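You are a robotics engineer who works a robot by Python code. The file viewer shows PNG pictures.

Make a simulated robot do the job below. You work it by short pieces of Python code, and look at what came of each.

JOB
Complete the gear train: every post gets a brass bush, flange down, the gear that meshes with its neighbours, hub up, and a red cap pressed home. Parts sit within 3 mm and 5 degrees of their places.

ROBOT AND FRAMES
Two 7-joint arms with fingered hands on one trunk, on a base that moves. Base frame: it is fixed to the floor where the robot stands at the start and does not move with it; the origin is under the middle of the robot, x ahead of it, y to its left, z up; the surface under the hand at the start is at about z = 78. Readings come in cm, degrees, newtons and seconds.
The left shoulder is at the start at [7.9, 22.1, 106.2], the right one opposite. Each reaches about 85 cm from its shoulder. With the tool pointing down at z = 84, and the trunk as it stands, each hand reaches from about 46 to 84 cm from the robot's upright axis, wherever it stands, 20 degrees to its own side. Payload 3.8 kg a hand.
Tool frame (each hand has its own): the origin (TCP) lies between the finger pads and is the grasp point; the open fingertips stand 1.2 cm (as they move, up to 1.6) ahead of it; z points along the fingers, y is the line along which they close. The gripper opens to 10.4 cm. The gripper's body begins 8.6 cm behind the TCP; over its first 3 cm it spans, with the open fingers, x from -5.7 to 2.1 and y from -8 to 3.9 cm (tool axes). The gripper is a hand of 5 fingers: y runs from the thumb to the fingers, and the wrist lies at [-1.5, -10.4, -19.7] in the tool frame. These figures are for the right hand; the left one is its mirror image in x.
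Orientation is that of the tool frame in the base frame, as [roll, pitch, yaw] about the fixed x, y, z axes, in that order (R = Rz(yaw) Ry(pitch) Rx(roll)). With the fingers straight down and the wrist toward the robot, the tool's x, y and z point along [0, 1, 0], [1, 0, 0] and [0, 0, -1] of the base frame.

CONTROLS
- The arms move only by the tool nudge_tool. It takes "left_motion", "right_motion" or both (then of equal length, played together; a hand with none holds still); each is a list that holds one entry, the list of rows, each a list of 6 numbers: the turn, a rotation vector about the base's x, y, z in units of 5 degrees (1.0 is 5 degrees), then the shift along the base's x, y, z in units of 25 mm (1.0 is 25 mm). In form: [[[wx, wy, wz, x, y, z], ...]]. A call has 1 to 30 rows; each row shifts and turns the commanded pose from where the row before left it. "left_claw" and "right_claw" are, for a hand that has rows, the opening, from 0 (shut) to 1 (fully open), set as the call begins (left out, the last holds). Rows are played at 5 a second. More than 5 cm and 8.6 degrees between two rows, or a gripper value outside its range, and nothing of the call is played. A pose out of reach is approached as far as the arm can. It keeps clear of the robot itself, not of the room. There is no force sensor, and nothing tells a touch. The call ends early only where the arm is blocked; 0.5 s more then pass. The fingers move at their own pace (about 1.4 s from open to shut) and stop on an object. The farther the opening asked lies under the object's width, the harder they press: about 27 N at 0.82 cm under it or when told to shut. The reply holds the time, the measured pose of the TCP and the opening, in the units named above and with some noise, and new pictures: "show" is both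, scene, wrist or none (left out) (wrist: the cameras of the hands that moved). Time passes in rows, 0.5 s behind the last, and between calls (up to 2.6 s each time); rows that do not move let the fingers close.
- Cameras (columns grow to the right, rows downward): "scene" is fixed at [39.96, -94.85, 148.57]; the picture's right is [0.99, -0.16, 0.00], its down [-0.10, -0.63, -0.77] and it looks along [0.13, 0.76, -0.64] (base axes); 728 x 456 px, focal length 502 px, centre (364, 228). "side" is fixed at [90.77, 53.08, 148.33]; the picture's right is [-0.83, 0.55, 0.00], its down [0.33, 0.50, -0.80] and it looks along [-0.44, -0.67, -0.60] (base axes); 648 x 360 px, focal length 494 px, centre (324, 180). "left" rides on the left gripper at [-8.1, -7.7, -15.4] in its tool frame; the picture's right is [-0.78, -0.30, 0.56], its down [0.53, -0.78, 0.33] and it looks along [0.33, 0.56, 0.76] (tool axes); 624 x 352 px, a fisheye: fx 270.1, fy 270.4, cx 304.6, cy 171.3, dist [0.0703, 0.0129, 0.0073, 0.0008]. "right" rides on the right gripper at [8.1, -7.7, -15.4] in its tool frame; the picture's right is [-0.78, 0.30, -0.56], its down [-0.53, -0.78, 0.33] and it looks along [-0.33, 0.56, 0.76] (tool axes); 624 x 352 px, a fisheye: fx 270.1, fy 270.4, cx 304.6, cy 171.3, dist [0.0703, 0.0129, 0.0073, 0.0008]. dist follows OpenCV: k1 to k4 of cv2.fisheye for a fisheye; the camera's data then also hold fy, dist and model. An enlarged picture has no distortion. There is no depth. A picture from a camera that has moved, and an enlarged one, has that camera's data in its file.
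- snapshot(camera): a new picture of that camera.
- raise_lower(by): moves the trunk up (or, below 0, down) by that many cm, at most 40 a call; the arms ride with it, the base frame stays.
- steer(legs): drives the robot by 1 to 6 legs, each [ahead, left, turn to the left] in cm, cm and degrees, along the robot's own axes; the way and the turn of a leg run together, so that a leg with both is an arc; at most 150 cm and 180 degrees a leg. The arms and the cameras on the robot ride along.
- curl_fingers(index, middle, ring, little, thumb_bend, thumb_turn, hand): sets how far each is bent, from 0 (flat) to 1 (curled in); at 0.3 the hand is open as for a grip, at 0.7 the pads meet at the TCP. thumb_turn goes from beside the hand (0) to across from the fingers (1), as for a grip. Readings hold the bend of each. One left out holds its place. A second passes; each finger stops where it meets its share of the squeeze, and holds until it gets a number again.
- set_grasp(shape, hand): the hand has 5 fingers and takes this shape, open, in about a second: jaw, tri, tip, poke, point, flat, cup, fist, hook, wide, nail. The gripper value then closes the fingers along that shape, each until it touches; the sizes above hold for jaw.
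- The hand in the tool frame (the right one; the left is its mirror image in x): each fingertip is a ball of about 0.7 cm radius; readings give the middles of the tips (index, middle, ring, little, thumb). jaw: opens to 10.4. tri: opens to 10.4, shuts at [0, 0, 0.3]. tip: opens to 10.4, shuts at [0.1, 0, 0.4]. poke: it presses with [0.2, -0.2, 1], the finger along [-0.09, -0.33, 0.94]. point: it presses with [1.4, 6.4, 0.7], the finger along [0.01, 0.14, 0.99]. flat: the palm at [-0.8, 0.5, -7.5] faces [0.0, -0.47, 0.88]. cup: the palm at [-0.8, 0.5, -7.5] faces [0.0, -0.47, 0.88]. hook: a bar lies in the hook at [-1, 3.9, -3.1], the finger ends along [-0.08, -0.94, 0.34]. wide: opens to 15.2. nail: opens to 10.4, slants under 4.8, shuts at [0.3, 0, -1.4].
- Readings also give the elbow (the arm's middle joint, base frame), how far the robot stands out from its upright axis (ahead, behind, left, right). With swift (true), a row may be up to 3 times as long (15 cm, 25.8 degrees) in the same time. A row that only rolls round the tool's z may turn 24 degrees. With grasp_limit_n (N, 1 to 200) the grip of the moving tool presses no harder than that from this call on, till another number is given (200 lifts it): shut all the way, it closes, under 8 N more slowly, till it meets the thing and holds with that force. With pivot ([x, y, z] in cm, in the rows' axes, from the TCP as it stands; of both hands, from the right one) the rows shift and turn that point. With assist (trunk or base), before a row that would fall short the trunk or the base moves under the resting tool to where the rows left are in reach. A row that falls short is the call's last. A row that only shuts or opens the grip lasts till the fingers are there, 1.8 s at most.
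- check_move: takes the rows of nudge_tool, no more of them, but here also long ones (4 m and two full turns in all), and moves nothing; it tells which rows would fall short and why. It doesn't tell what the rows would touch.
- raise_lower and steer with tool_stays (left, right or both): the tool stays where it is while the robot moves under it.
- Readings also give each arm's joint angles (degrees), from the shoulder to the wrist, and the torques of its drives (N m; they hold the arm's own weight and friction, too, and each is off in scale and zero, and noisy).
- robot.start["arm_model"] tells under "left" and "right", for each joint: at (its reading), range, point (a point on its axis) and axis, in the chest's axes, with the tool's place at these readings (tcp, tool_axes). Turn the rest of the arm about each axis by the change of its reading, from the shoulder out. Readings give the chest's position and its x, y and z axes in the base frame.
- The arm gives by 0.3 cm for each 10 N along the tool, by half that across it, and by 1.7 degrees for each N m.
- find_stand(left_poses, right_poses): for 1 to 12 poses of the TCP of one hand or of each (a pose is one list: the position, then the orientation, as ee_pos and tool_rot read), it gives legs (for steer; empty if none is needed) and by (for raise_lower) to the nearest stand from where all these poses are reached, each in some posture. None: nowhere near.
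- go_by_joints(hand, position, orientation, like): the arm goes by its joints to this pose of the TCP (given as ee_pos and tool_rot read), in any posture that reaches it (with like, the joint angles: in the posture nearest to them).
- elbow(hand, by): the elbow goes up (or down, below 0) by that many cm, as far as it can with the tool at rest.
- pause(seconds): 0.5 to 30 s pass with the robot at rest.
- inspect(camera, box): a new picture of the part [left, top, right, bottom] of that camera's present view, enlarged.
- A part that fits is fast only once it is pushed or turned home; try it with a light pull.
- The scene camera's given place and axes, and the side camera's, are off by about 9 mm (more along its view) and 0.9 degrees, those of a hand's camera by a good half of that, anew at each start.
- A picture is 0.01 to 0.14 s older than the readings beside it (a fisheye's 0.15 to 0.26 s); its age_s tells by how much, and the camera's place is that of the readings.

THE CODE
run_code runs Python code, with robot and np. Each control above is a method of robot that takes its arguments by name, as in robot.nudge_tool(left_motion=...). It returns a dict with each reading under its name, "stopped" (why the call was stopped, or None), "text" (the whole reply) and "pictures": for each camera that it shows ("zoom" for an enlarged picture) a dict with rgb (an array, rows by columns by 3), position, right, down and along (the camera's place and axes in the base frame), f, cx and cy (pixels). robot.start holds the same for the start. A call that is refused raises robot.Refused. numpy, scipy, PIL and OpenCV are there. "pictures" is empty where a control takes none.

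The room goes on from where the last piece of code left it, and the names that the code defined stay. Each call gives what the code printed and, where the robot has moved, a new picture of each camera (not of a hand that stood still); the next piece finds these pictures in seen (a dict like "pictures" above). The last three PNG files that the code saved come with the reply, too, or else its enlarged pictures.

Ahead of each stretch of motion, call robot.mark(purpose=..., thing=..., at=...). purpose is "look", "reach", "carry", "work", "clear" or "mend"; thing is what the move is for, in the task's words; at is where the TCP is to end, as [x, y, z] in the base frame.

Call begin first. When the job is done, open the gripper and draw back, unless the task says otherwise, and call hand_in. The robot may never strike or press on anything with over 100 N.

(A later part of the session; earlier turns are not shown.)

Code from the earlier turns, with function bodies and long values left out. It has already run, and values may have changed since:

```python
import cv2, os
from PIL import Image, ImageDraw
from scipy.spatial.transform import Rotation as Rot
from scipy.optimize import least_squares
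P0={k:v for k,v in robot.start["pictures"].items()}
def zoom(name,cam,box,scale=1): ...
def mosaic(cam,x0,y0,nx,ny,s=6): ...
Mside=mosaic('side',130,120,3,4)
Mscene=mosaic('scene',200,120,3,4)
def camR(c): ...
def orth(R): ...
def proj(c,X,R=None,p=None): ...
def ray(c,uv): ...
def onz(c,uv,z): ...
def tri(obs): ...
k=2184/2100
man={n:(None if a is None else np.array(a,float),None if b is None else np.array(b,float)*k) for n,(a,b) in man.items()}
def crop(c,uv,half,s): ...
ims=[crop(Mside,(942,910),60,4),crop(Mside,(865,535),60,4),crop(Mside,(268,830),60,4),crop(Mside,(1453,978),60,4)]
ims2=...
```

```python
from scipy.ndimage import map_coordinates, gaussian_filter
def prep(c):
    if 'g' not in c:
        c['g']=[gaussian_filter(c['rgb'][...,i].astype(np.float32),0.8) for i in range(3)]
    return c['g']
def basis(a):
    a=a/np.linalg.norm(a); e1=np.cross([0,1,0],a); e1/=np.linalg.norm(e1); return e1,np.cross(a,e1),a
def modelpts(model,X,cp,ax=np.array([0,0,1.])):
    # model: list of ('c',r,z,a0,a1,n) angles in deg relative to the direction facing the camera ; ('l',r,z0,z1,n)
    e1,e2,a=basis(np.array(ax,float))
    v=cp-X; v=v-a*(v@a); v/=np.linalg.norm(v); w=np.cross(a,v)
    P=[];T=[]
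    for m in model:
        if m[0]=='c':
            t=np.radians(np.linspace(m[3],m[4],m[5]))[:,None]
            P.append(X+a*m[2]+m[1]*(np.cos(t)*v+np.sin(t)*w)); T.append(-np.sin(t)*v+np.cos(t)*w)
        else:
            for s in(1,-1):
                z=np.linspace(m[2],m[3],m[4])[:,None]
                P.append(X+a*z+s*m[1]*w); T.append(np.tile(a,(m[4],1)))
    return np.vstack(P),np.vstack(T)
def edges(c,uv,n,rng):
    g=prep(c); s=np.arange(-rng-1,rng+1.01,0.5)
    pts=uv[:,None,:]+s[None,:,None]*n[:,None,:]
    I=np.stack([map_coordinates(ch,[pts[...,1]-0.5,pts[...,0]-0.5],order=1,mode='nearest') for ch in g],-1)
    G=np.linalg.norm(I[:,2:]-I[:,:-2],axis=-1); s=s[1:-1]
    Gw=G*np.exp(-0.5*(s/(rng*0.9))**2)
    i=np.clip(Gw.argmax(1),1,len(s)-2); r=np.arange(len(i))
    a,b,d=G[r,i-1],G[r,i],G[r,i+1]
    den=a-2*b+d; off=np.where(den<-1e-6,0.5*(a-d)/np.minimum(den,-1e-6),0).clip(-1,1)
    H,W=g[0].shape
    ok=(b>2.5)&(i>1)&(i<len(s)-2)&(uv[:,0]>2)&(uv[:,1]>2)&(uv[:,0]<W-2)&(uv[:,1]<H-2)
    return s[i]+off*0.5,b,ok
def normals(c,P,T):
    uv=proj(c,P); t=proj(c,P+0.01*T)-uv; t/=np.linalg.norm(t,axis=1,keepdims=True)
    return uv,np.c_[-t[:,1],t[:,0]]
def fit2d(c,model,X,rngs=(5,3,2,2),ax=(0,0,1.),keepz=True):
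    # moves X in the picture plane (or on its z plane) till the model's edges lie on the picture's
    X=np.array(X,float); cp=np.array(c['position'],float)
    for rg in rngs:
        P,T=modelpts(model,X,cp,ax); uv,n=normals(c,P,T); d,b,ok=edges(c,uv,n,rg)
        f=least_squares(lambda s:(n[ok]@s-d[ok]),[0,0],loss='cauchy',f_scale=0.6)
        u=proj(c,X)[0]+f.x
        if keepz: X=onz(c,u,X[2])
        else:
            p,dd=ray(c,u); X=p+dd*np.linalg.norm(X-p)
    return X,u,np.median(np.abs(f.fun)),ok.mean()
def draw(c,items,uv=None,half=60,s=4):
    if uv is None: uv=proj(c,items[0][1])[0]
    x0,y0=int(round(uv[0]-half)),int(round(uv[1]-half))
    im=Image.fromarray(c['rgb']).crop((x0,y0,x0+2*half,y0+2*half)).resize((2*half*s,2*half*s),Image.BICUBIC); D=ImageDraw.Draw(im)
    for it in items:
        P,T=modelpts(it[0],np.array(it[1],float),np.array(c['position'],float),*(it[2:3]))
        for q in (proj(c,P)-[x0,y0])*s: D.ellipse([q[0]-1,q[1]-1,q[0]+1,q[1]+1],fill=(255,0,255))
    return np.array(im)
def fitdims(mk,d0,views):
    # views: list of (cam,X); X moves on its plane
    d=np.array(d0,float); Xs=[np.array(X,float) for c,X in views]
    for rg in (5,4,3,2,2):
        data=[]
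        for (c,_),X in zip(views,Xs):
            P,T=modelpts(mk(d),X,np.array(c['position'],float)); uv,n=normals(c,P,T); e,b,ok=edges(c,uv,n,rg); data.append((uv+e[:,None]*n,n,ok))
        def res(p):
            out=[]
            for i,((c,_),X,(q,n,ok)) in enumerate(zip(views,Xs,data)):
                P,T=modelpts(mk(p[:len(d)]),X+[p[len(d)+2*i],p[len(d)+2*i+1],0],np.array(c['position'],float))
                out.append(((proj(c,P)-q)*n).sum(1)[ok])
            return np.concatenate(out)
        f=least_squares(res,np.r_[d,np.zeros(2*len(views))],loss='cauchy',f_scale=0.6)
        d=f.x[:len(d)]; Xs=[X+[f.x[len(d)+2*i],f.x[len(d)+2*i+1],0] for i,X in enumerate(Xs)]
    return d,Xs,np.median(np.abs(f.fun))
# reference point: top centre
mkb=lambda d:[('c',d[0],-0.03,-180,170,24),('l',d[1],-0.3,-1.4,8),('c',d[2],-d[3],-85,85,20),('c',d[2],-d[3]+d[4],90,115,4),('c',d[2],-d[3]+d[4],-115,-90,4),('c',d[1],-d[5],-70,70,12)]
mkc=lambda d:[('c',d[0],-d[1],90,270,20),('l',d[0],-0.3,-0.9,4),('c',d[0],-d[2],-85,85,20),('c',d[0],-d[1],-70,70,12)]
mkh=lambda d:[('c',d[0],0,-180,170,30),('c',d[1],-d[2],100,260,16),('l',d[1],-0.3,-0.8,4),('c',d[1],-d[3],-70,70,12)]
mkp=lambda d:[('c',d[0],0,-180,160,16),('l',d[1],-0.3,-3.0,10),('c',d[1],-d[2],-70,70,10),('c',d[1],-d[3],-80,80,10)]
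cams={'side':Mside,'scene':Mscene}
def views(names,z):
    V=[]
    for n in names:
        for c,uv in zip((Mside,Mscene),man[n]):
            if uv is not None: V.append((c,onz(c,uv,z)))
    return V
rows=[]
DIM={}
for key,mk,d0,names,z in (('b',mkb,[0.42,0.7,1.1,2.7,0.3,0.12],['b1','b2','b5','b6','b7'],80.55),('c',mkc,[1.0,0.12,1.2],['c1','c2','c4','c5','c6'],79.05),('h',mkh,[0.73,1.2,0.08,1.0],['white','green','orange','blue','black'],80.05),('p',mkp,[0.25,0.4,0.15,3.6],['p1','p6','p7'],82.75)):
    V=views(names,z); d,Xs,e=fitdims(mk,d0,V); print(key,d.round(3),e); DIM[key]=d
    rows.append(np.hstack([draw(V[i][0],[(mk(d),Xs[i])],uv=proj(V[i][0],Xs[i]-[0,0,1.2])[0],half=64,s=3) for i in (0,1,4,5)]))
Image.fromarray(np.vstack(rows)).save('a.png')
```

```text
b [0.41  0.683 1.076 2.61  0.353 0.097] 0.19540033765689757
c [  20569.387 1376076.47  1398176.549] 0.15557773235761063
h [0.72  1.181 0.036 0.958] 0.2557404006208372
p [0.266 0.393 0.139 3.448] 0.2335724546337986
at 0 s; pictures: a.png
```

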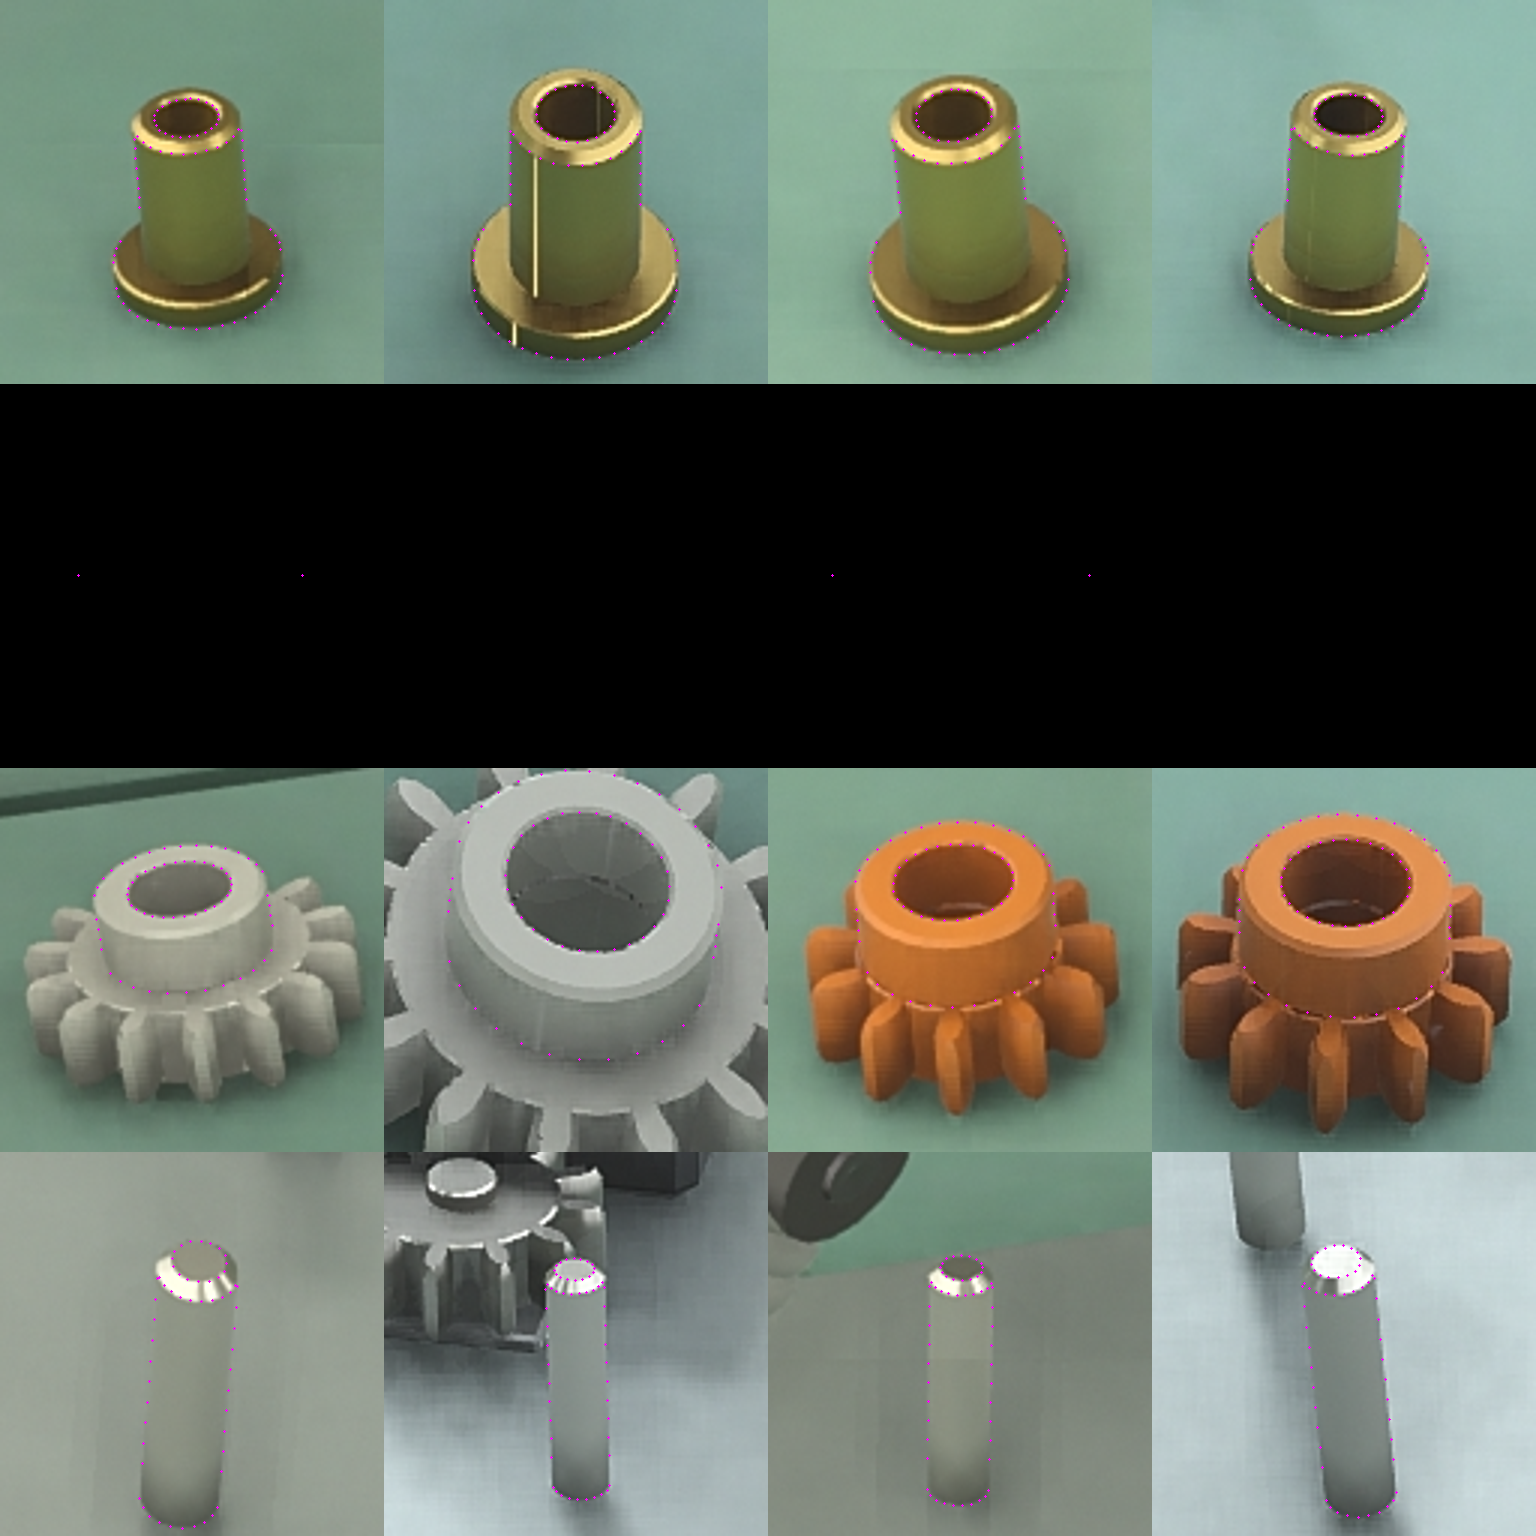

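```python
mkc=lambda d:[('c',d[0],-0.13,110,250,14),('l',d[0],-0.3,-0.9,4),('c',d[0],-d[1],-85,85,20),('c',d[0],-0.13,-70,70,12)]
V=views(['c1','c2','c4','c5','c6'],79.05); d,Xs,e=fitdims(mkc,[1.0,1.2],V); print(d,e); DIM['c']=d
row=np.hstack([draw(V[i][0],[(mkc(d),Xs[i])],uv=proj(V[i][0],Xs[i]-[0,0,0.6])[0],half=64,s=3) for i in (0,1,4,5)])
MOD={'b':mkb(DIM['b']),'c':mkc(DIM['c']),'h':mkh(DIM['h']),'p':mkp(DIM['p'])}
GEARS=['white','green','black','grey','orange','blue','yellow']
def kind(n): return 'h' if n in GEARS else (n[0] if n[0] in 'bcp' and len(n)==2 else None)
ZT={'b':80.55,'c':79.05,'h':80.05,'p':82.75}
def bare(c,name):
    return dict(name=name,**{a:b for a,b in c.items() if a not in('rgb','g','name')})
OBS=[] # (point, camera data, uv, sigma px)
EST={}
for n in man:
    kd=kind(n)
    if kd is None: continue
    L=[]
    for cn,c,uv in zip(('side','scene'),(Mside,Mscene),man[n]):
        if uv is None: continue
        if (n,cn)==('p3','scene'): continue
        X,u,e,ok=fit2d(c,MOD[kd],onz(c,uv,ZT[kd])); L.append(X)
        OBS.append((n,bare(c,cn),u,0.4)); print(n,cn,(u-uv).round(1),round(e,2),round(ok,2))
    EST[n]=np.mean(L,0)
Image.fromarray(row).save('a.png')
```

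```text
[1.03915228 1.24732085] 0.18095924135792962
b1 side [ 0.1 -0.3] 0.28 0.99
b1 scene [-0.  -0.2] 0.24 1.0
b2 side [-0.1  0.2] 0.24 1.0
b2 scene [0.6 0.1] 0.3 0.99
b3 side [-0.9 -0.4] 0.18 0.99
b3 scene [1. 0.] 0.2 1.0
b4 side [-0.9  0.7] 0.24 1.0
b4 scene [ 1.  -1.2] 0.21 1.0
b5 side [-0.1 -0.2] 0.2 1.0
b5 scene [0.8 0.3] 0.15 1.0
b6 side [0.1 0.7] 0.18 1.0
b6 scene [-0.1 -0.2] 0.11 1.0
b7 side [0.3 0.3] 0.15 1.0
b7 scene [0.7 0.2] 0.13 1.0
white side [-0.2  0.5] 0.3 1.0
white scene [-0.1  1. ] 0.17 0.95
green side [0.3 0. ] 0.33 0.98
green scene [0.5 0.5] 0.32 0.97
black side [0.  0.3] 0.25 0.97
black scene [0.4 0.2] 0.3 1.0
grey side [-0.   0.6] 0.31 1.0
grey scene [1.2 1.4] 0.2 1.0
orange side [0.8 1.1] 0.19 1.0
orange scene [0.4 0.8] 0.23 0.98
blue side [ 0.1 -1.1] 0.27 0.98
blue scene [-0.1  0.1] 0.22 0.97
yellow scene [-0.6  1.5] 0.29 0.95
c1 side [-1.1 -0.6] 0.29 1.0
c1 scene [0.8 1.5] 0.15 1.0
c2 side [-1.3 -1.4] 0.23 1.0
c2 scene [3.7 2.6] 0.18 1.0
c3 side [-1.  -1.7] 0.15 1.0
c3 scene [2.2 2.1] 0.22 1.0
c4 side [-1.5 -0.4] 0.22 1.0
c4 scene [ 2. -0.] 0.14 1.0
c5 side [-1.8 -1.4] 0.12 1.0
c5 scene [3.5 1.8] 0.26 1.0
c6 side [-2.   1.5] 0.28 1.0
c6 scene [ 1.1 -0.3] 0.12 1.0
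c7 scene [-1.3  0.9] 0.2 1.0
p1 side [0.5 0.5] 0.32 1.0
p1 scene [-0.3 -2.1] 0.19 0.98
p2 side [ 0.5 -0.1] 0.26 0.88
p2 scene [-1.1 -2. ] 0.19 0.89
p3 side [ 0.  -0.5] 0.2 0.95
p4 side [ 0.9 -0.8] 0.25 0.95
p5 side [ 0.5 -1.4] 0.21 1.0
p6 side [ 0.8 -0.3] 0.19 0.95
p6 scene [-0.7 -0.3] 0.19 0.98
p7 side [ 0.6 -1.3] 0.29 1.0
p7 scene [-2.1  0.2] 0.15 0.96
at 0 s; pictures: a.png
```

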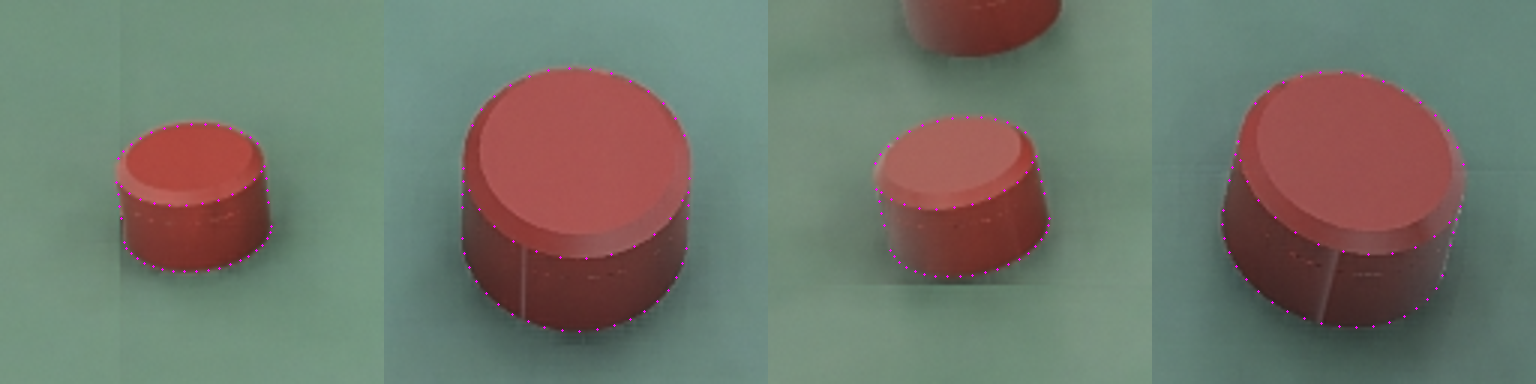

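```python
CORR={n:np.zeros(6) for n in ('side','scene','left','right')}
def fix(c,name=None,corr=None):
    name=name or c['name']; w=(CORR[name] if corr is None else corr)
    R=orth(camR(c)); R2=Rot.from_rotvec(w[:3]).as_matrix()@R
    o=dict(c); o['right'],o['down'],o['along']=R2; o['position']=np.array(c['position'],float)+R.T@w[3:]; o['name']=name; o['nom']=bare(c,name)
    return o
def zoomat(cam,X,base=None,s=6):
    if base is None: base=P0[cam] if cam in('side','scene') else robot.snapshot(camera=cam)['pictures'][cam]
    H,W=base['rgb'].shape[:2]
    u=proj(fix(base,cam),X)[0]
    if not(0<u[0]<W and 0<u[1]<H): return None
    w,h=(W/s,H/s) if cam in('side','scene') else (W/s*0.6,W/s*0.6)
    x0=np.clip(u[0]-w/2,0,W-w); y0=np.clip(u[1]-h/2,0,H-h)
    z=robot.inspect(camera=cam,box=[float(x0),float(y0),float(x0+w),float(y0+h)])['pictures']['zoom']
    return fix(z,cam)
HZ={}
tiles=[]
for cam,names in (('right',['b1','b2','b5','b6','orange','black','green','yellow','white','c1','c7','c4','p5','p6','p7','blue']),('left',['b7','b6','b5','b2','b3','blue','orange','c6','grey','p1','p2','p3','p4','p5','b4','black'])):
    for n in names:
        z=zoomat(cam,EST[n],P0[cam])
        if z is None: print('out',cam,n); continue
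        HZ[cam,n]=z
        im=Image.fromarray(z['rgb']); D=ImageDraw.Draw(im); q=proj(z,EST[n])[0]; D.ellipse([q[0]-4,q[1]-4,q[0]+4,q[1]+4],fill=(255,0,255)); D.text((5,5),f"{cam} {n} f={z['f']:.0f}",fill=(255,255,255))
        tiles.append(np.array(im.resize((312,312))))
while len(tiles)%6: tiles.append(np.zeros_like(tiles[0]))
Image.fromarray(np.vstack([np.hstack(tiles[i:i+6]) for i in range(0,len(tiles),6)])).save('a.png')
```

```text
at 0 s; pictures: a.png
```

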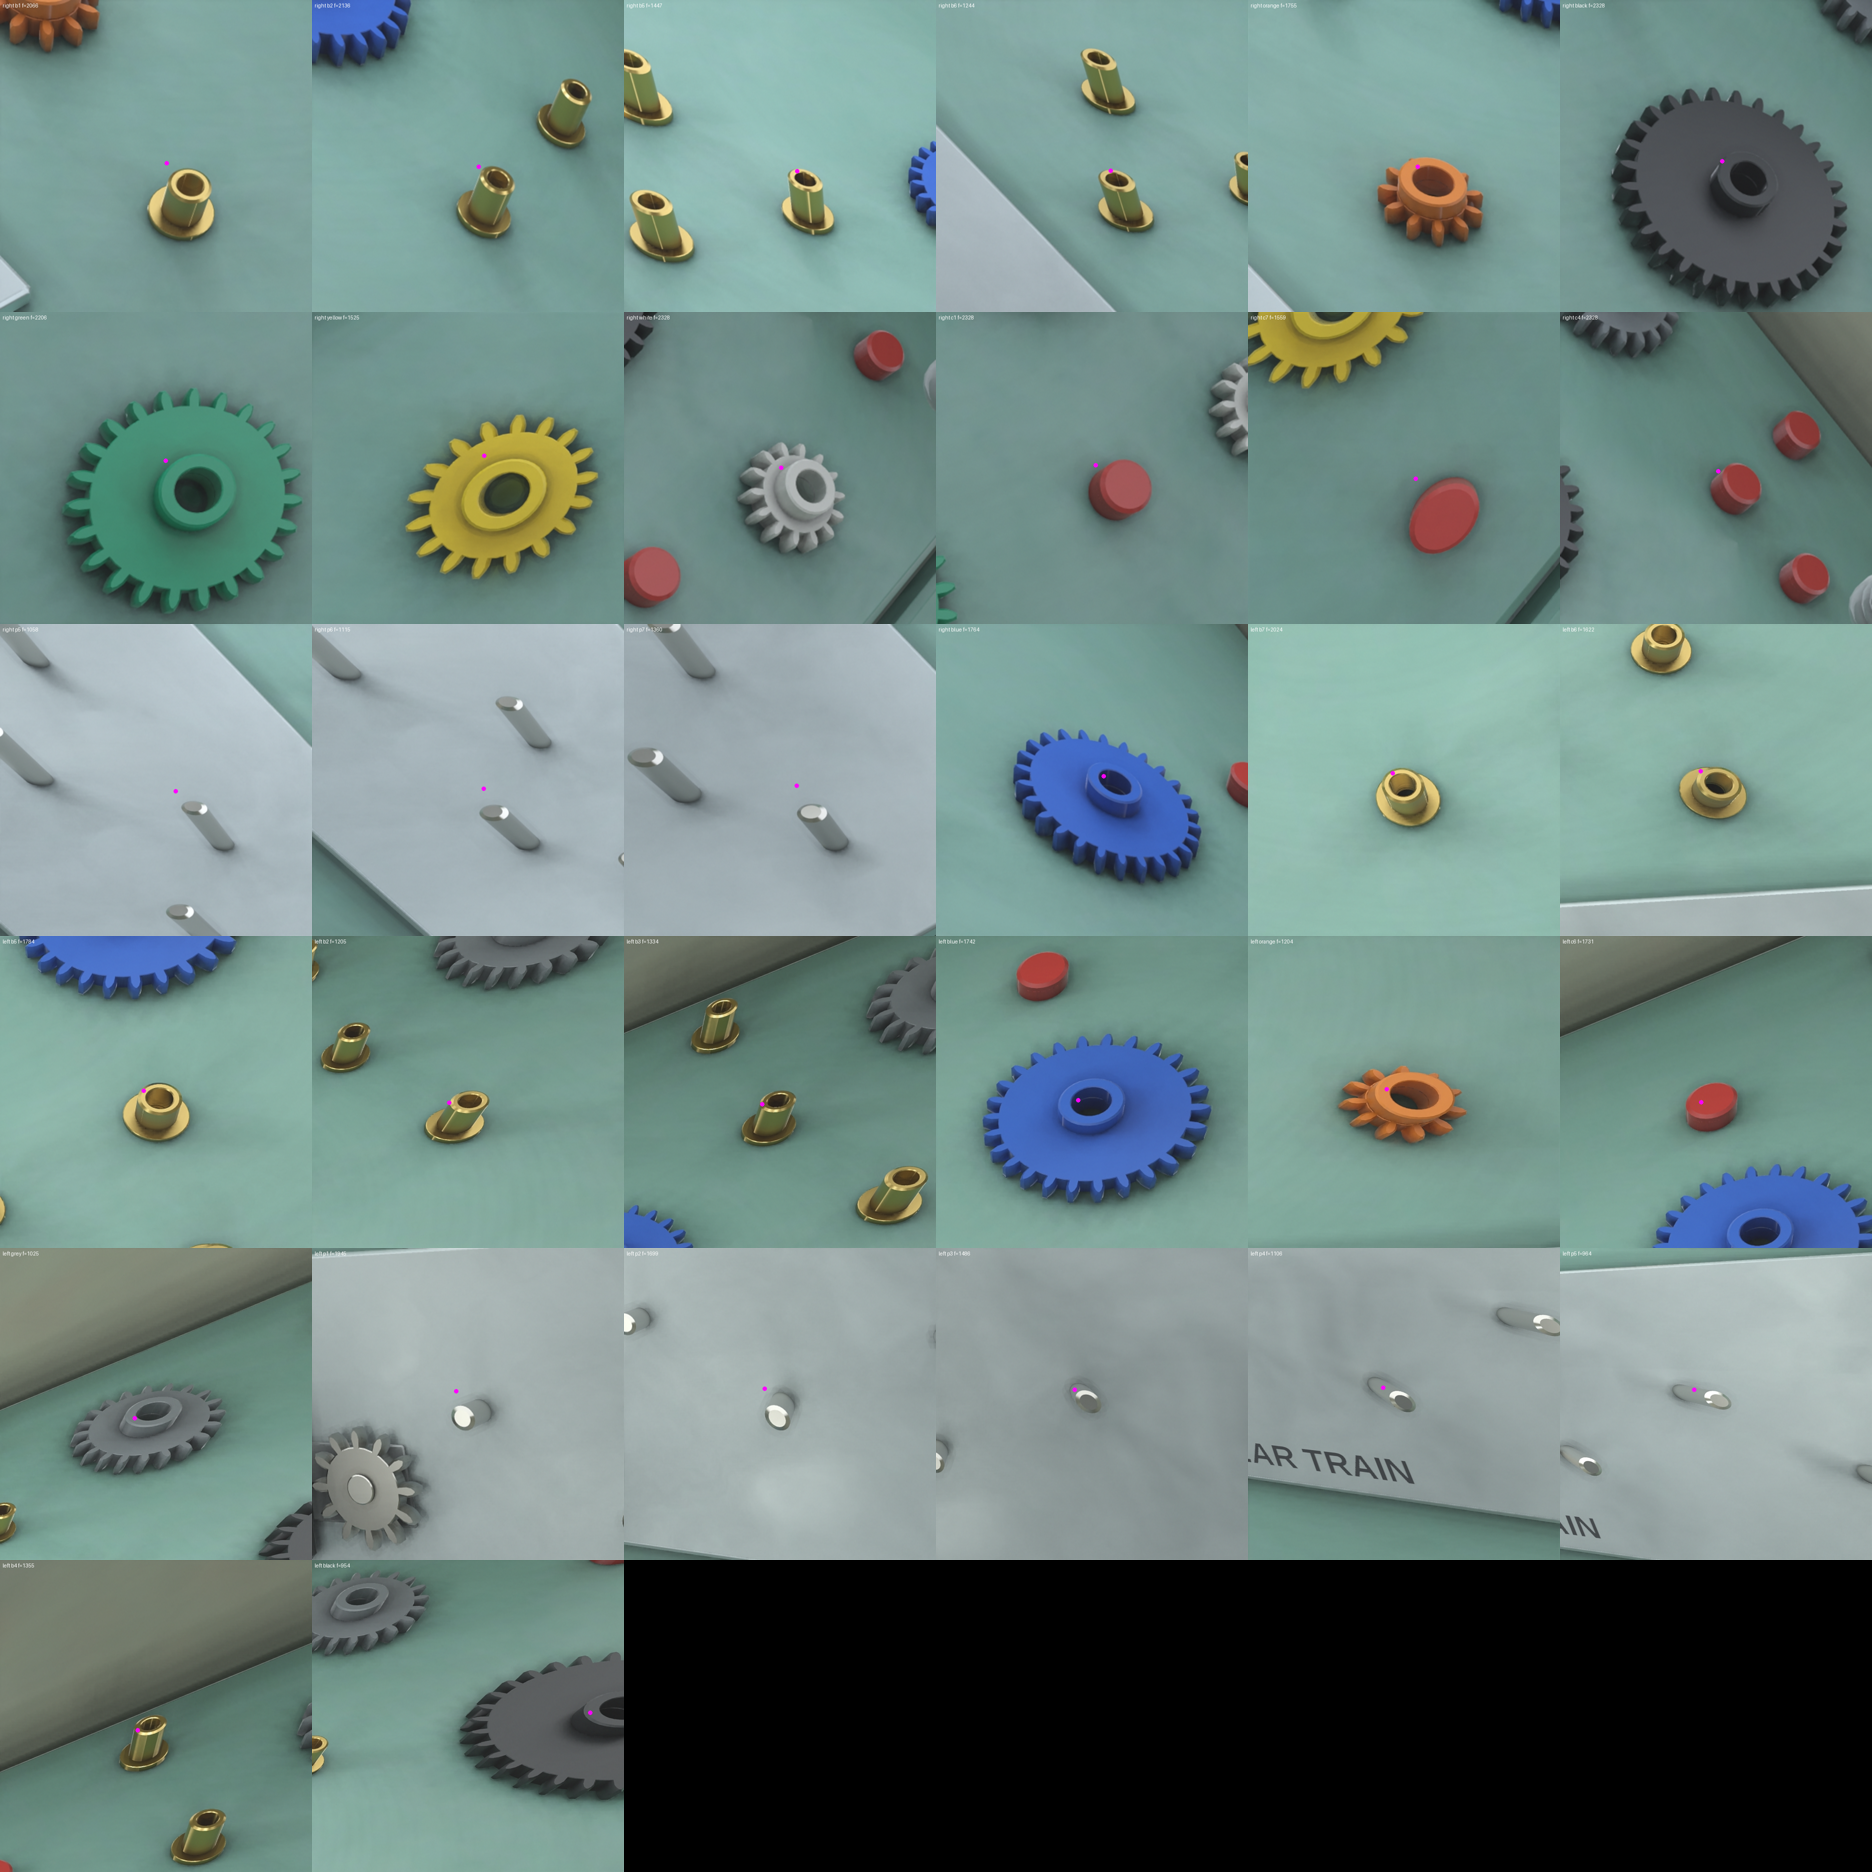

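```python
pk={('right','b1'):(190,184),('right','b2'):(186,178),('right','b5'):(181,180),('right','b6'):(180,180),('right','orange'):(185,180),('right','black'):(188,179),
('right','green'):(197,177),('right','yellow'):(194,181),('right','white'):(184,176),('right','c1'):(189,174),('right','c7'):(197,203),('right','c4'):(181,172),
('right','p5'):(191,183),('right','p6'):(179,188),('right','p7'):(186,188),('right','blue'):(179,156),('left','b7'):(155,162),('left','b6'):(159,158),
('left','b5'):(159,161),('left','b2'):(158,165),('left','b3'):(155,164),('left','blue'):(155,165),('left','orange'):(166,158),('left','c6'):(153,166),
('left','grey'):(154,163),('left','p1'):(151,169),('left','p2'):(154,169),('left','p3'):(153,156),('left','p4'):(154,154),('left','p5'):(157,153),('left','b4'):(151,164)}
tiles=[]
for (cam,n),uv in pk.items():
    c=HZ[cam,n]; kd=kind(n); uv=np.array(uv)*2.
    X,u,e,ok=fit2d(c,MOD[kd],onz(c,uv,ZT[kd]-0.3))
    OBS.append((n,c['nom'],u,0.8)); print(cam,n,(u-uv).round(1),round(e,2),round(ok,2))
    tiles.append(draw(c,[(MOD[kd],X)],half=75,s=2))
while len(tiles)%6: tiles.append(np.zeros_like(tiles[0]))
Image.fromarray(np.vstack([np.hstack(tiles[i:i+6]) for i in range(0,len(tiles),6)])).save('a.png')
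def bundle(OBS,verbose=True,extra=None,nx=0):
    names=sorted({o[0] for o in OBS}); cn=list(CORR)
    kds=['b','c','h','p']
    def unpack(p):
        C={c:p[6*i:6*i+6]*np.r_[[0.01]*3,[1]*3] for i,c in enumerate(cn)}
        z=dict(zip(kds,p[24:28])); P={n:np.r_[p[28+2*i:30+2*i],z[kind(n)]] for i,n in enumerate(names)}
        return C,z,P
    Rs=[orth(camR(o[1])) for o in OBS]
    def res(p):
        C,z,P=unpack(p); out=[]
        RC={c:Rot.from_rotvec(C[c][:3]).as_matrix() for c in cn}
        for (n,c,u,s),R in zip(OBS,Rs):
            out.append((proj(c,P[n],RC[c['name']]@R,np.array(c['position'])+R.T@C[c['name']][3:])[0]-u)/s)
        for c in cn:
            k_=1 if c in('side','scene') else 0.55
            out.append(C[c][:3]/(np.radians(0.55)*k_)); out.append(C[c][3:]/(np.array([0.5,0.5,0.8])*k_))
        if extra: out.append(extra(C,z,P,p[len(p)-nx:]))
        return np.concatenate(out)
    p0=np.r_[np.concatenate([CORR[c]/np.r_[[0.01]*3,[1]*3] for c in cn]),[ZT[k_] for k_ in kds],np.concatenate([EST[n][:2] for n in names]),np.zeros(nx)]
    f=least_squares(res,p0,loss='soft_l1',f_scale=2)
    C,z,P=unpack(f.x); cov=np.linalg.pinv(f.jac.T@f.jac); sd=np.sqrt(np.diag(cov))
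    if verbose:
        for c in cn: print(c,np.degrees(C[c][:3]).round(2),C[c][3:].round(2))
        print(z,sd[24:28].round(2))
        r=f.fun[:2*len(OBS)].reshape(-1,2)
        print('rms',np.sqrt((r**2).mean()),[(o[0],o[1]['name'],x.round(1).tolist()) for o,x in zip(OBS,r) if np.abs(x).max()>2.5])
        for i,n in enumerate(names): print(n,P[n].round(2),sd[28+2*i:30+2*i].round(2))
    return C,z,P,f
C,z,P,f=bundle(OBS); CORR.update(C); ZT.update(z); EST.update(P)
```

```text
right b1 [ 2.5 -2. ] 0.98 0.81
right b2 [0.8 2.8] 0.63 0.94
right b5 [ 0.4 -0.8] 0.8 0.98
right b6 [1.  0.2] 0.92 0.95
right orange [1.2 2. ] 1.14 0.94
right black [-0.1 -0.5] 0.88 0.92
right green [ 1.6 -0.2] 0.74 0.85
right yellow [-1.1  0.9] 0.67 0.95
right white [ 6.7 -5.2] 0.46 1.0
right c1 [3.3 0.3] 0.77 0.96
right c7 [1.3 4.7] 0.64 0.78
right c4 [ 3.9 -2. ] 0.71 0.98
right p5 [ 4.5 -0.7] 0.41 0.96
right p6 [ 3.7 -0.5] 0.44 0.91
right p7 [2.5 0.3] 0.64 0.98
right blue [0.4 4.3] 0.99 0.88
left b7 [-2.2 -1.9] 0.84 0.66
left b6 [0.2 3.9] 0.69 0.94
left b5 [0.3 0.5] 0.99 0.8
left b2 [-0.6  0.8] 0.9 0.95
left b3 [-2.1  1.4] 0.5 0.98
left blue [-1.5  0.3] 0.54 0.88
left orange [-1.6  0.8] 0.55 0.85
left c6 [-3.  -4.3] 0.61 1.0
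left grey [-2.6  0.8] 0.57 0.89
left p1 [-0.4  2.8] 0.72 0.93
left p2 [-1.1  2.8] 0.58 0.98
left p3 [-1.4 -4.2] 0.57 0.95
left p4 [ 2.9 -0.1] 0.53 0.93
left p5 [ 4.4 -1.1] 0.58 0.96
left b4 [-0.9  0.7] 0.85 0.96
side [-0.19  0.26 -0.09] [ 0.31 -0.5  -0.68]
scene [-0.23  0.29  0.47] [-0.36  0.42 -1.02]
left [-0.01 -0.07  0.18] [ 0.28 -0.2   0.11]
right [ 0.2   0.06 -0.06] [-0.31 -0.35 -0.13]
{'b': np.float64(81.10293431651856), 'c': np.float64(79.74505661899684), 'h': np.float64(80.63823180412575), 'p': np.float64(83.16682398088645)} [0.35 0.36 0.35 0.34]
rms 0.6196261681984391 [('b1', 'right', [-1.4, 4.1])]
b1 [ 49.91 -30.29  81.1 ] [0.22 0.23]
b2 [ 65.15 -28.15  81.1 ] [0.25 0.23]
b3 [ 72.27 -28.09  81.1 ] [0.28 0.24]
b4 [ 79.44 -30.67  81.1 ] [0.31 0.25]
b5 [ 61.31 -12.3   81.1 ] [0.24 0.22]
b6 [ 55.11 -10.02  81.1 ] [0.23 0.23]
b7 [61.11 -4.46 81.1 ] [0.24 0.24]
black [ 58.84 -37.61  80.64] [0.24 0.25]
blue [ 69.72 -17.01  80.64] [0.27 0.23]
c1 [ 50.1  -46.65  79.75] [0.23 0.28]
c2 [ 65.69 -51.96  79.75] [0.27 0.31]
c3 [ 70.34 -56.97  79.75] [0.29 0.33]
c4 [ 67.65 -47.13  79.75] [0.27 0.29]
c5 [ 72.87 -48.74  79.75] [0.29 0.3 ]
c6 [ 77.46 -20.18  79.75] [0.3  0.23]
c7 [ 25.2  -41.78  79.75] [0.26 0.27]
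green [ 41.47 -40.02  80.64] [0.23 0.26]
grey [ 73.03 -37.74  80.64] [0.28 0.26]
orange [ 54.17 -22.11  80.64] [0.23 0.22]
p1 [50.51  7.83 83.17] [0.23 0.27]
p2 [46.16  4.31 83.17] [0.23 0.26]
p3 [46.51 -2.16 83.17] [0.22 0.24]
p4 [41.43 -6.9  83.17] [0.22 0.23]
p5 [ 42.66 -13.27  83.17] [0.22 0.22]
p6 [ 38.15 -16.55  83.17] [0.22 0.22]
p7 [ 38.88 -21.19  83.17] [0.22 0.22]
white [ 56.55 -50.72  80.64] [0.25 0.3 ]
yellow [ 30.17 -34.49  80.64] [0.24 0.25]
at 0 s; pictures: a.png
```

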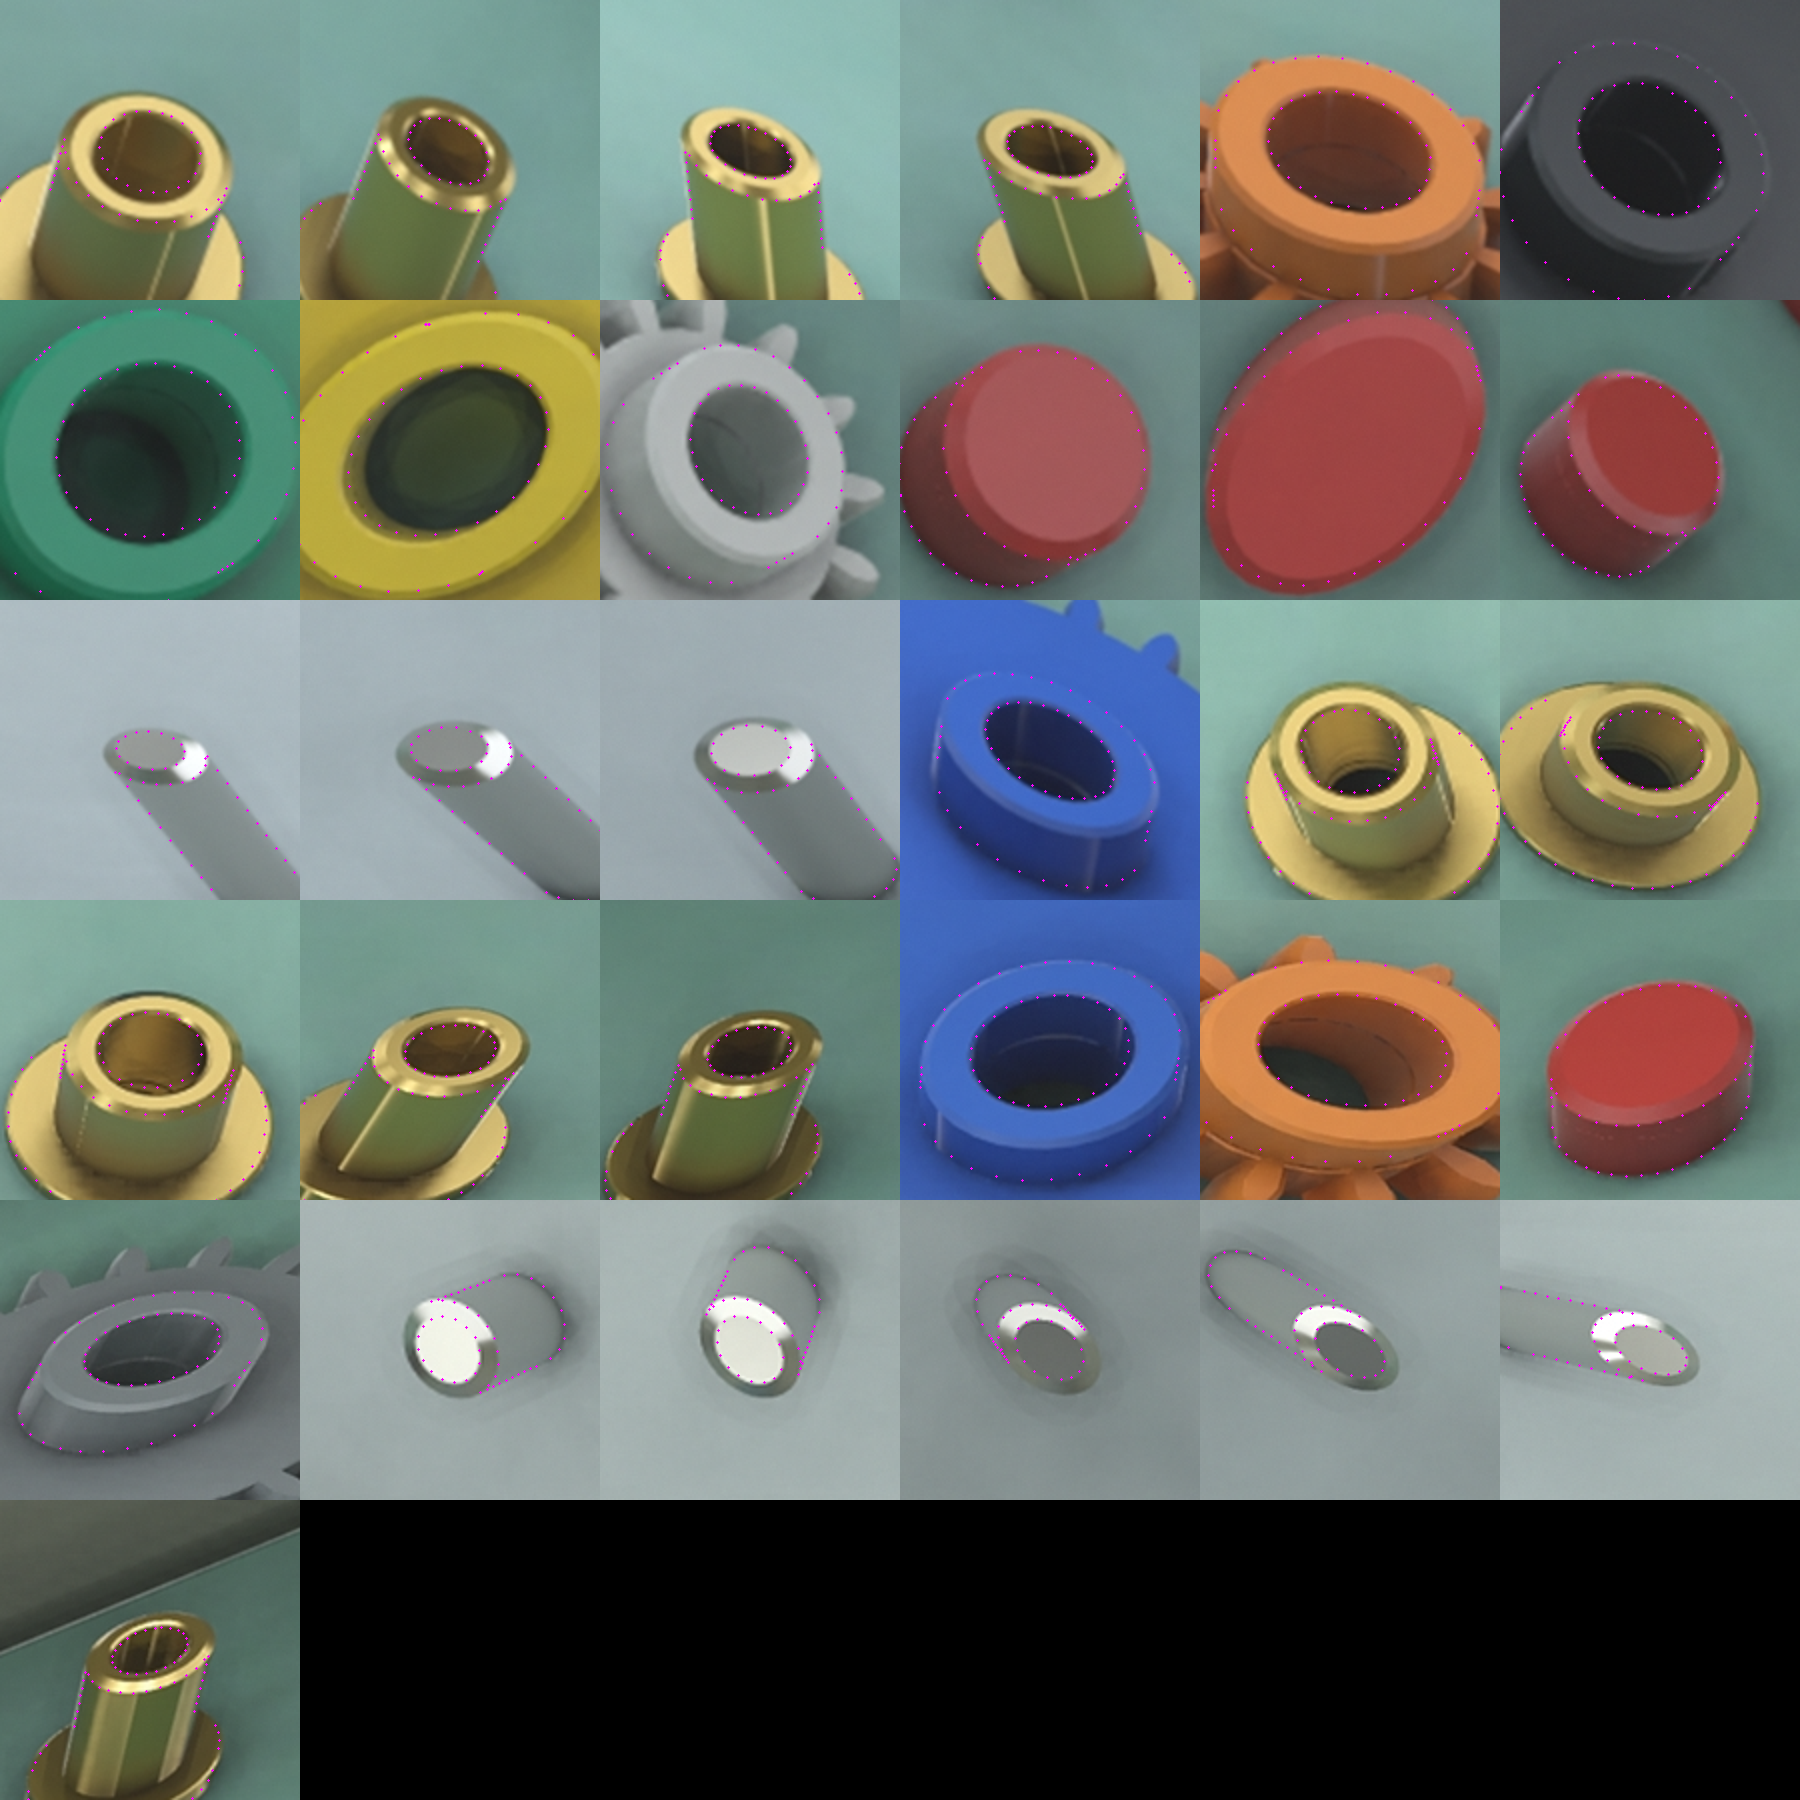

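```python
Ms=fix(Mside,'side'); Mc=fix(Mscene,'scene')
X,e=tri([(Ms,man['drive'][0]),(Mc,man['drive'][1])]); print('drive',X,e); EST['drive']=X
for n in ('s1','s2','s3'): print(n,tri([(Ms,man[n][0]),(Mc,man[n][1])]))
ch=['drive']+[f'p{i}' for i in range(1,8)]
print([round(2*np.linalg.norm((EST[a]-EST[b])[:2])/0.3,2) for a,b in zip(ch,ch[1:])])
# wall / table's back edge
W1=onz(Mc,np.array([1810,65])*k,78.4); W2=onz(Mc,np.array([1983,1750])*k,78.4); print('back edge',W1,W2)
F1=onz(Mc,np.array([675,0])*k,78.4); F2=onz(Mc,np.array([0,1275])*k,78.4); print('front edge',F1,F2)
def ringprof(c,X,r,z,n=720):
    t=np.arange(n)*2*np.pi/n; P=np.c_[X[0]+r*np.cos(t),X[1]+r*np.sin(t),np.full(n,z)]
    uv=proj(c,P); g=prep(c)
    return t,np.stack([map_coordinates(ch_,[uv[:,1]-.5,uv[:,0]-.5],order=1) for ch_ in g],-1)
TEETH={'orange':11,'white':14,'yellow':17,'grey':20,'green':23,'blue':26,'black':29}
for g,N in TEETH.items():
    t,I=ringprof(Mc,EST[g],N*0.15,EST[g][2]-1.0); F=np.linalg.norm(np.abs(np.fft.rfft(I,axis=0)),axis=1); print(g,N,8+F[8:36].argmax())
AM=robot.start['arm_model']
def fk(hand,q):
    m=AM[hand]; R=np.eye(3); t=np.zeros(3); pts=[]
    for i in range(7):
        Ri=Rot.from_rotvec(np.radians(q[i]-m['at'][i])*np.array(m['axis'][i])).as_matrix(); p=np.array(m['point'][i])
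        pts.append(R@p+t); t=R@(p-Ri@p)+t; R=R@Ri
    return R@np.array(m['tcp'])+t, R@np.array(m['tool_axes']).T, np.array(pts)
print(fk('right',AM['right']['at'])[:2])
def Ryaw(yaw): return Rot.from_euler('xyz',[180,0,yaw],degrees=True).as_matrix()
for n in ['p1','p2','p3','p4','p5','p6','p7','b1','b2','b3','b4','b5','b6','b7','c1','c2','c3','c4','c5','c6','c7']+GEARS:
    cur=np.array(robot.start['right_ee_pos']); tgt=np.r_[EST[n][:2],80.3 if n[0]!='p' else 82]
    d=(tgt-cur)/2.5
    r=robot.check_move(right_motion=[[[0,0,0,float(d[0]),float(d[1]),0],[0,0,0,0,0,float(d[2])]]])
    print(n,r['text'][:330])
```

```text
drive [49.51048627 13.00568441 81.51816723] [np.float64(0.018298540862804004), np.float64(0.018298540862785435)]
s1 (array([58.6201318 , 16.49493368, 79.92665648]), [np.float64(0.009282410794325685), np.float64(0.009282410794330023)])
s2 (array([47.18313922, 20.42617996, 79.94248301]), [np.float64(0.004792811350383544), np.float64(0.0047928113503680845)])
s3 (array([ 32.24426692, -23.02440381,  79.95961492]), [np.float64(0.011151631230820665), np.float64(0.011151631230836585)])
[np.float64(35.18), np.float64(37.28), np.float64(43.2), np.float64(46.26), np.float64(43.25), np.float64(37.21), np.float64(31.3)]
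back edge [102.3641724   25.46809809  78.4       ] [ 72.41020925 -60.96789174  78.4       ]
front edge [46.86098388 40.81844004 78.4       ] [ 20.05347603 -37.4468495   78.4       ]
orange 11 10
white 14 14
yellow 17 17
grey 20 20
green 23 23
blue 26 26
black 29 28
(array([ 35.17, -44.66,   5.3 ]), array([[ 2.000e-04,  9.700e-01,  2.429e-01],
       [ 1.000e+00, -2.000e-04, -1.000e-04],
       [ 0.000e+00,  2.429e-01, -9.700e-01]]))
p1 every row is in reach
right fingertips at the last pose, as now bent (base frame): [[56.3, 8.4, 81.6], [56.4, 6.7, 81.5], [56.4, 5.0, 81.9], [56.2, 3.5, 83.8], [44.6, 7.8, 81.7]]
p2 right hand would fall short: row 1, 2 (row 1: joint 2 at its end (1 is at the shoulder); short by 6.2 cm and 0.0 degrees; another posture of the arm reaches the last pose; with assist the robot looks for a place from which the rows are in reach)
right fingertips at the last pose, as now bent (base frame): [[52.0, 4.9, 81.6], [52
p3 every row is in reach
right fingertips at the last pose, as now bent (base frame): [[52.3, -1.6, 81.6], [52.4, -3.3, 81.5], [52.4, -5.0, 81.9], [52.2, -6.5, 83.8], [40.6, -2.2, 81.7]]
p4 every row is in reach
right fingertips at the last pose, as now bent (base frame): [[47.2, -6.3, 81.6], [47.3, -8.0, 81.5], [47.3, -9.7, 81.9], [47.1, -11.2, 83.8], [35.5, -6.9, 81.7]]
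p5 every row is in reach
right fingertips at the last pose, as now bent (base frame): [[48.5, -12.7, 81.6], [48.6, -14.4, 81.5], [48.6, -16.1, 81.9], [48.4, -17.6, 83.8], [36.8, -13.3, 81.7]]
p6 right hand would fall short: row 2 (row 2: joint 4 at its end (1 is at the shoulder); short by 19.5 cm and 0.0 degrees; the last pose is in reach with the trunk moved by 10.0 cm; with assist the robot looks for a place from which the rows are in reach)
right fingertips at the last pose, as now bent (base frame): [[43.9, -16.0, 8
p7 right hand would fall short: row 2 (row 2: joint 4 at its end (1 is at the shoulder); short by 18.7 cm and 0.0 degrees; the last pose is in reach with the trunk moved by 10.0 cm; with assist the robot looks for a place from which the rows are in reach)
right fingertips at the last pose, as now bent (base frame): [[44.7, -20.6, 8
b1 every row is in reach
right fingertips at the last pose, as now bent (base frame): [[55.7, -29.7, 79.9], [55.8, -31.4, 79.8], [55.8, -33.1, 80.2], [55.6, -34.6, 82.1], [44.0, -30.3, 80.0]]
b2 every row is in reach
right fingertips at the last pose, as now bent (base frame): [[70.9, -27.6, 79.9], [71.0, -29.3, 79.8], [71.0, -31.0, 80.2], [70.8, -32.5, 82.1], [59.2, -28.2, 80.0]]
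b3 every row is in reach
right fingertips at the last pose, as now bent (base frame): [[78.1, -27.5, 79.9], [78.2, -29.2, 79.8], [78.2, -30.9, 80.2], [78.0, -32.4, 82.1], [66.4, -28.1, 80.0]]
b4 right hand would fall short: row 1, 2 (row 1: the arm is stretched; short by 2.4 cm and 0.0 degrees; another posture of the arm reaches the last pose; with assist the robot looks for a place from which the rows are in reach)
right fingertips at the last pose, as now bent (base frame): [[85.2, -30.1, 79.9], [85.3, -31.8, 79.8], [
b5 every row is in reach
right fingertips at the last pose, as now bent (base frame): [[67.1, -11.7, 79.9], [67.2, -13.4, 79.8], [67.2, -15.1, 80.2], [67.0, -16.6, 82.1], [55.4, -12.3, 80.0]]
b6 every row is in reach
right fingertips at the last pose, as now bent (base frame): [[60.9, -9.5, 79.9], [61.0, -11.2, 79.8], [61.0, -12.9, 80.2], [60.8, -14.4, 82.1], [49.2, -10.1, 80.0]]
b7 every row is in reach
right fingertips at the last pose, as now bent (base frame): [[66.9, -3.9, 79.9], [67.0, -5.6, 79.8], [67.0, -7.3, 80.2], [66.8, -8.8, 82.1], [55.2, -4.5, 80.0]]
c1 every row is in reach
right fingertips at the last pose, as now bent (base frame): [[55.9, -46.1, 79.9], [56.0, -47.8, 79.8], [56.0, -49.5, 80.2], [55.8, -51.0, 82.1], [44.2, -46.7, 80.0]]
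c2 every row is in reach
right fingertips at the last pose, as now bent (base frame): [[71.5, -51.4, 79.9], [71.6, -53.1, 79.8], [71.6, -54.8, 80.2], [71.4, -56.3, 82.1], [59.8, -52.0, 80.0]]
c3 right hand would fall short: row 1, 2 (row 1: the arm is stretched; short by 3.7 cm and 0.0 degrees; the last pose is in reach with the trunk moved by -5.0 cm; with assist the robot looks for a place from which the rows are in reach)
right fingertips at the last pose, as now bent (base frame): [[76.1, -56.4, 79.9], [76.2, -58.1,
c4 every row is in reach
right fingertips at the last pose, as now bent (base frame): [[73.4, -46.6, 79.9], [73.5, -48.3, 79.8], [73.5, -50.0, 80.2], [73.3, -51.5, 82.1], [61.7, -47.2, 80.0]]
c5 right hand would fall short: row 1, 2 (row 1: joint 2 at its end (1 is at the shoulder); short by 1.6 cm and 0.0 degrees; another posture of the arm reaches the last pose; with assist the robot looks for a place from which the rows are in reach)
right fingertips at the last pose, as now bent (base frame): [[78.7, -48.2, 79.9], [
c6 every row is in reach
right fingertips at the last pose, as now bent (base frame): [[83.3, -19.6, 79.9], [83.4, -21.3, 79.8], [83.4, -23.0, 80.2], [83.2, -24.5, 82.1], [71.6, -20.2, 80.0]]
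c7 right hand would fall short: row 2 (row 2: joint 4 at its end (1 is at the shoulder); short by 17.5 cm and 0.0 degrees; the last pose is in reach with the trunk moved by 5.0 cm; with assist the robot looks for a place from which the rows are in reach)
right fingertips at the last pose, as now bent (base frame): [[31.0, -41.2, 79
white every row is in reach
right fingertips at the last pose, as now bent (base frame): [[62.3, -50.2, 79.9], [62.4, -51.9, 79.8], [62.4, -53.6, 80.2], [62.2, -55.1, 82.1], [50.6, -50.8, 80.0]]
green every row is in reach
right fingertips at the last pose, as now bent (base frame): [[47.3, -39.5, 79.9], [47.4, -41.2, 79.8], [47.4, -42.9, 80.2], [47.2, -44.4, 82.1], [35.6, -40.1, 80.0]]
black every row is in reach
right fingertips at the last pose, as now bent (base frame): [[64.6, -37.1, 79.9], [64.7, -38.8, 79.8], [64.7, -40.5, 80.2], [64.5, -42.0, 82.1], [52.9, -37.6, 80.0]]
grey every row is in reach
right fingertips at the last pose, as now bent (base frame): [[78.8, -37.2, 79.9], [78.9, -38.9, 79.8], [78.9, -40.6, 80.2], [78.7, -42.1, 82.1], [67.1, -37.8, 80.0]]
orange every row is in reach
right fingertips at the last pose, as now bent (base frame): [[60.0, -21.6, 79.9], [60.1, -23.3, 79.8], [60.1, -25.0, 80.2], [59.9, -26.5, 82.1], [48.3, -22.1, 80.0]]
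blue every row is in reach
right fingertips at the last pose, as now bent (base frame): [[75.5, -16.5, 79.9], [75.6, -18.2, 79.8], [75.6, -19.9, 80.2], [75.4, -21.4, 82.1], [63.8, -17.0, 80.0]]
yellow right hand would fall short: row 2 (row 2: joint 4, 6 at its end (1 is at the shoulder); short by 23.5 cm and 0.0 degrees; the last pose is in reach with the trunk moved by 10.0 cm; with assist the robot looks for a place from which the rows are in reach)
right fingertips at the last pose, as now bent (base frame): [[36.0, -33.9
at 0 s; pictures: scene, side
```

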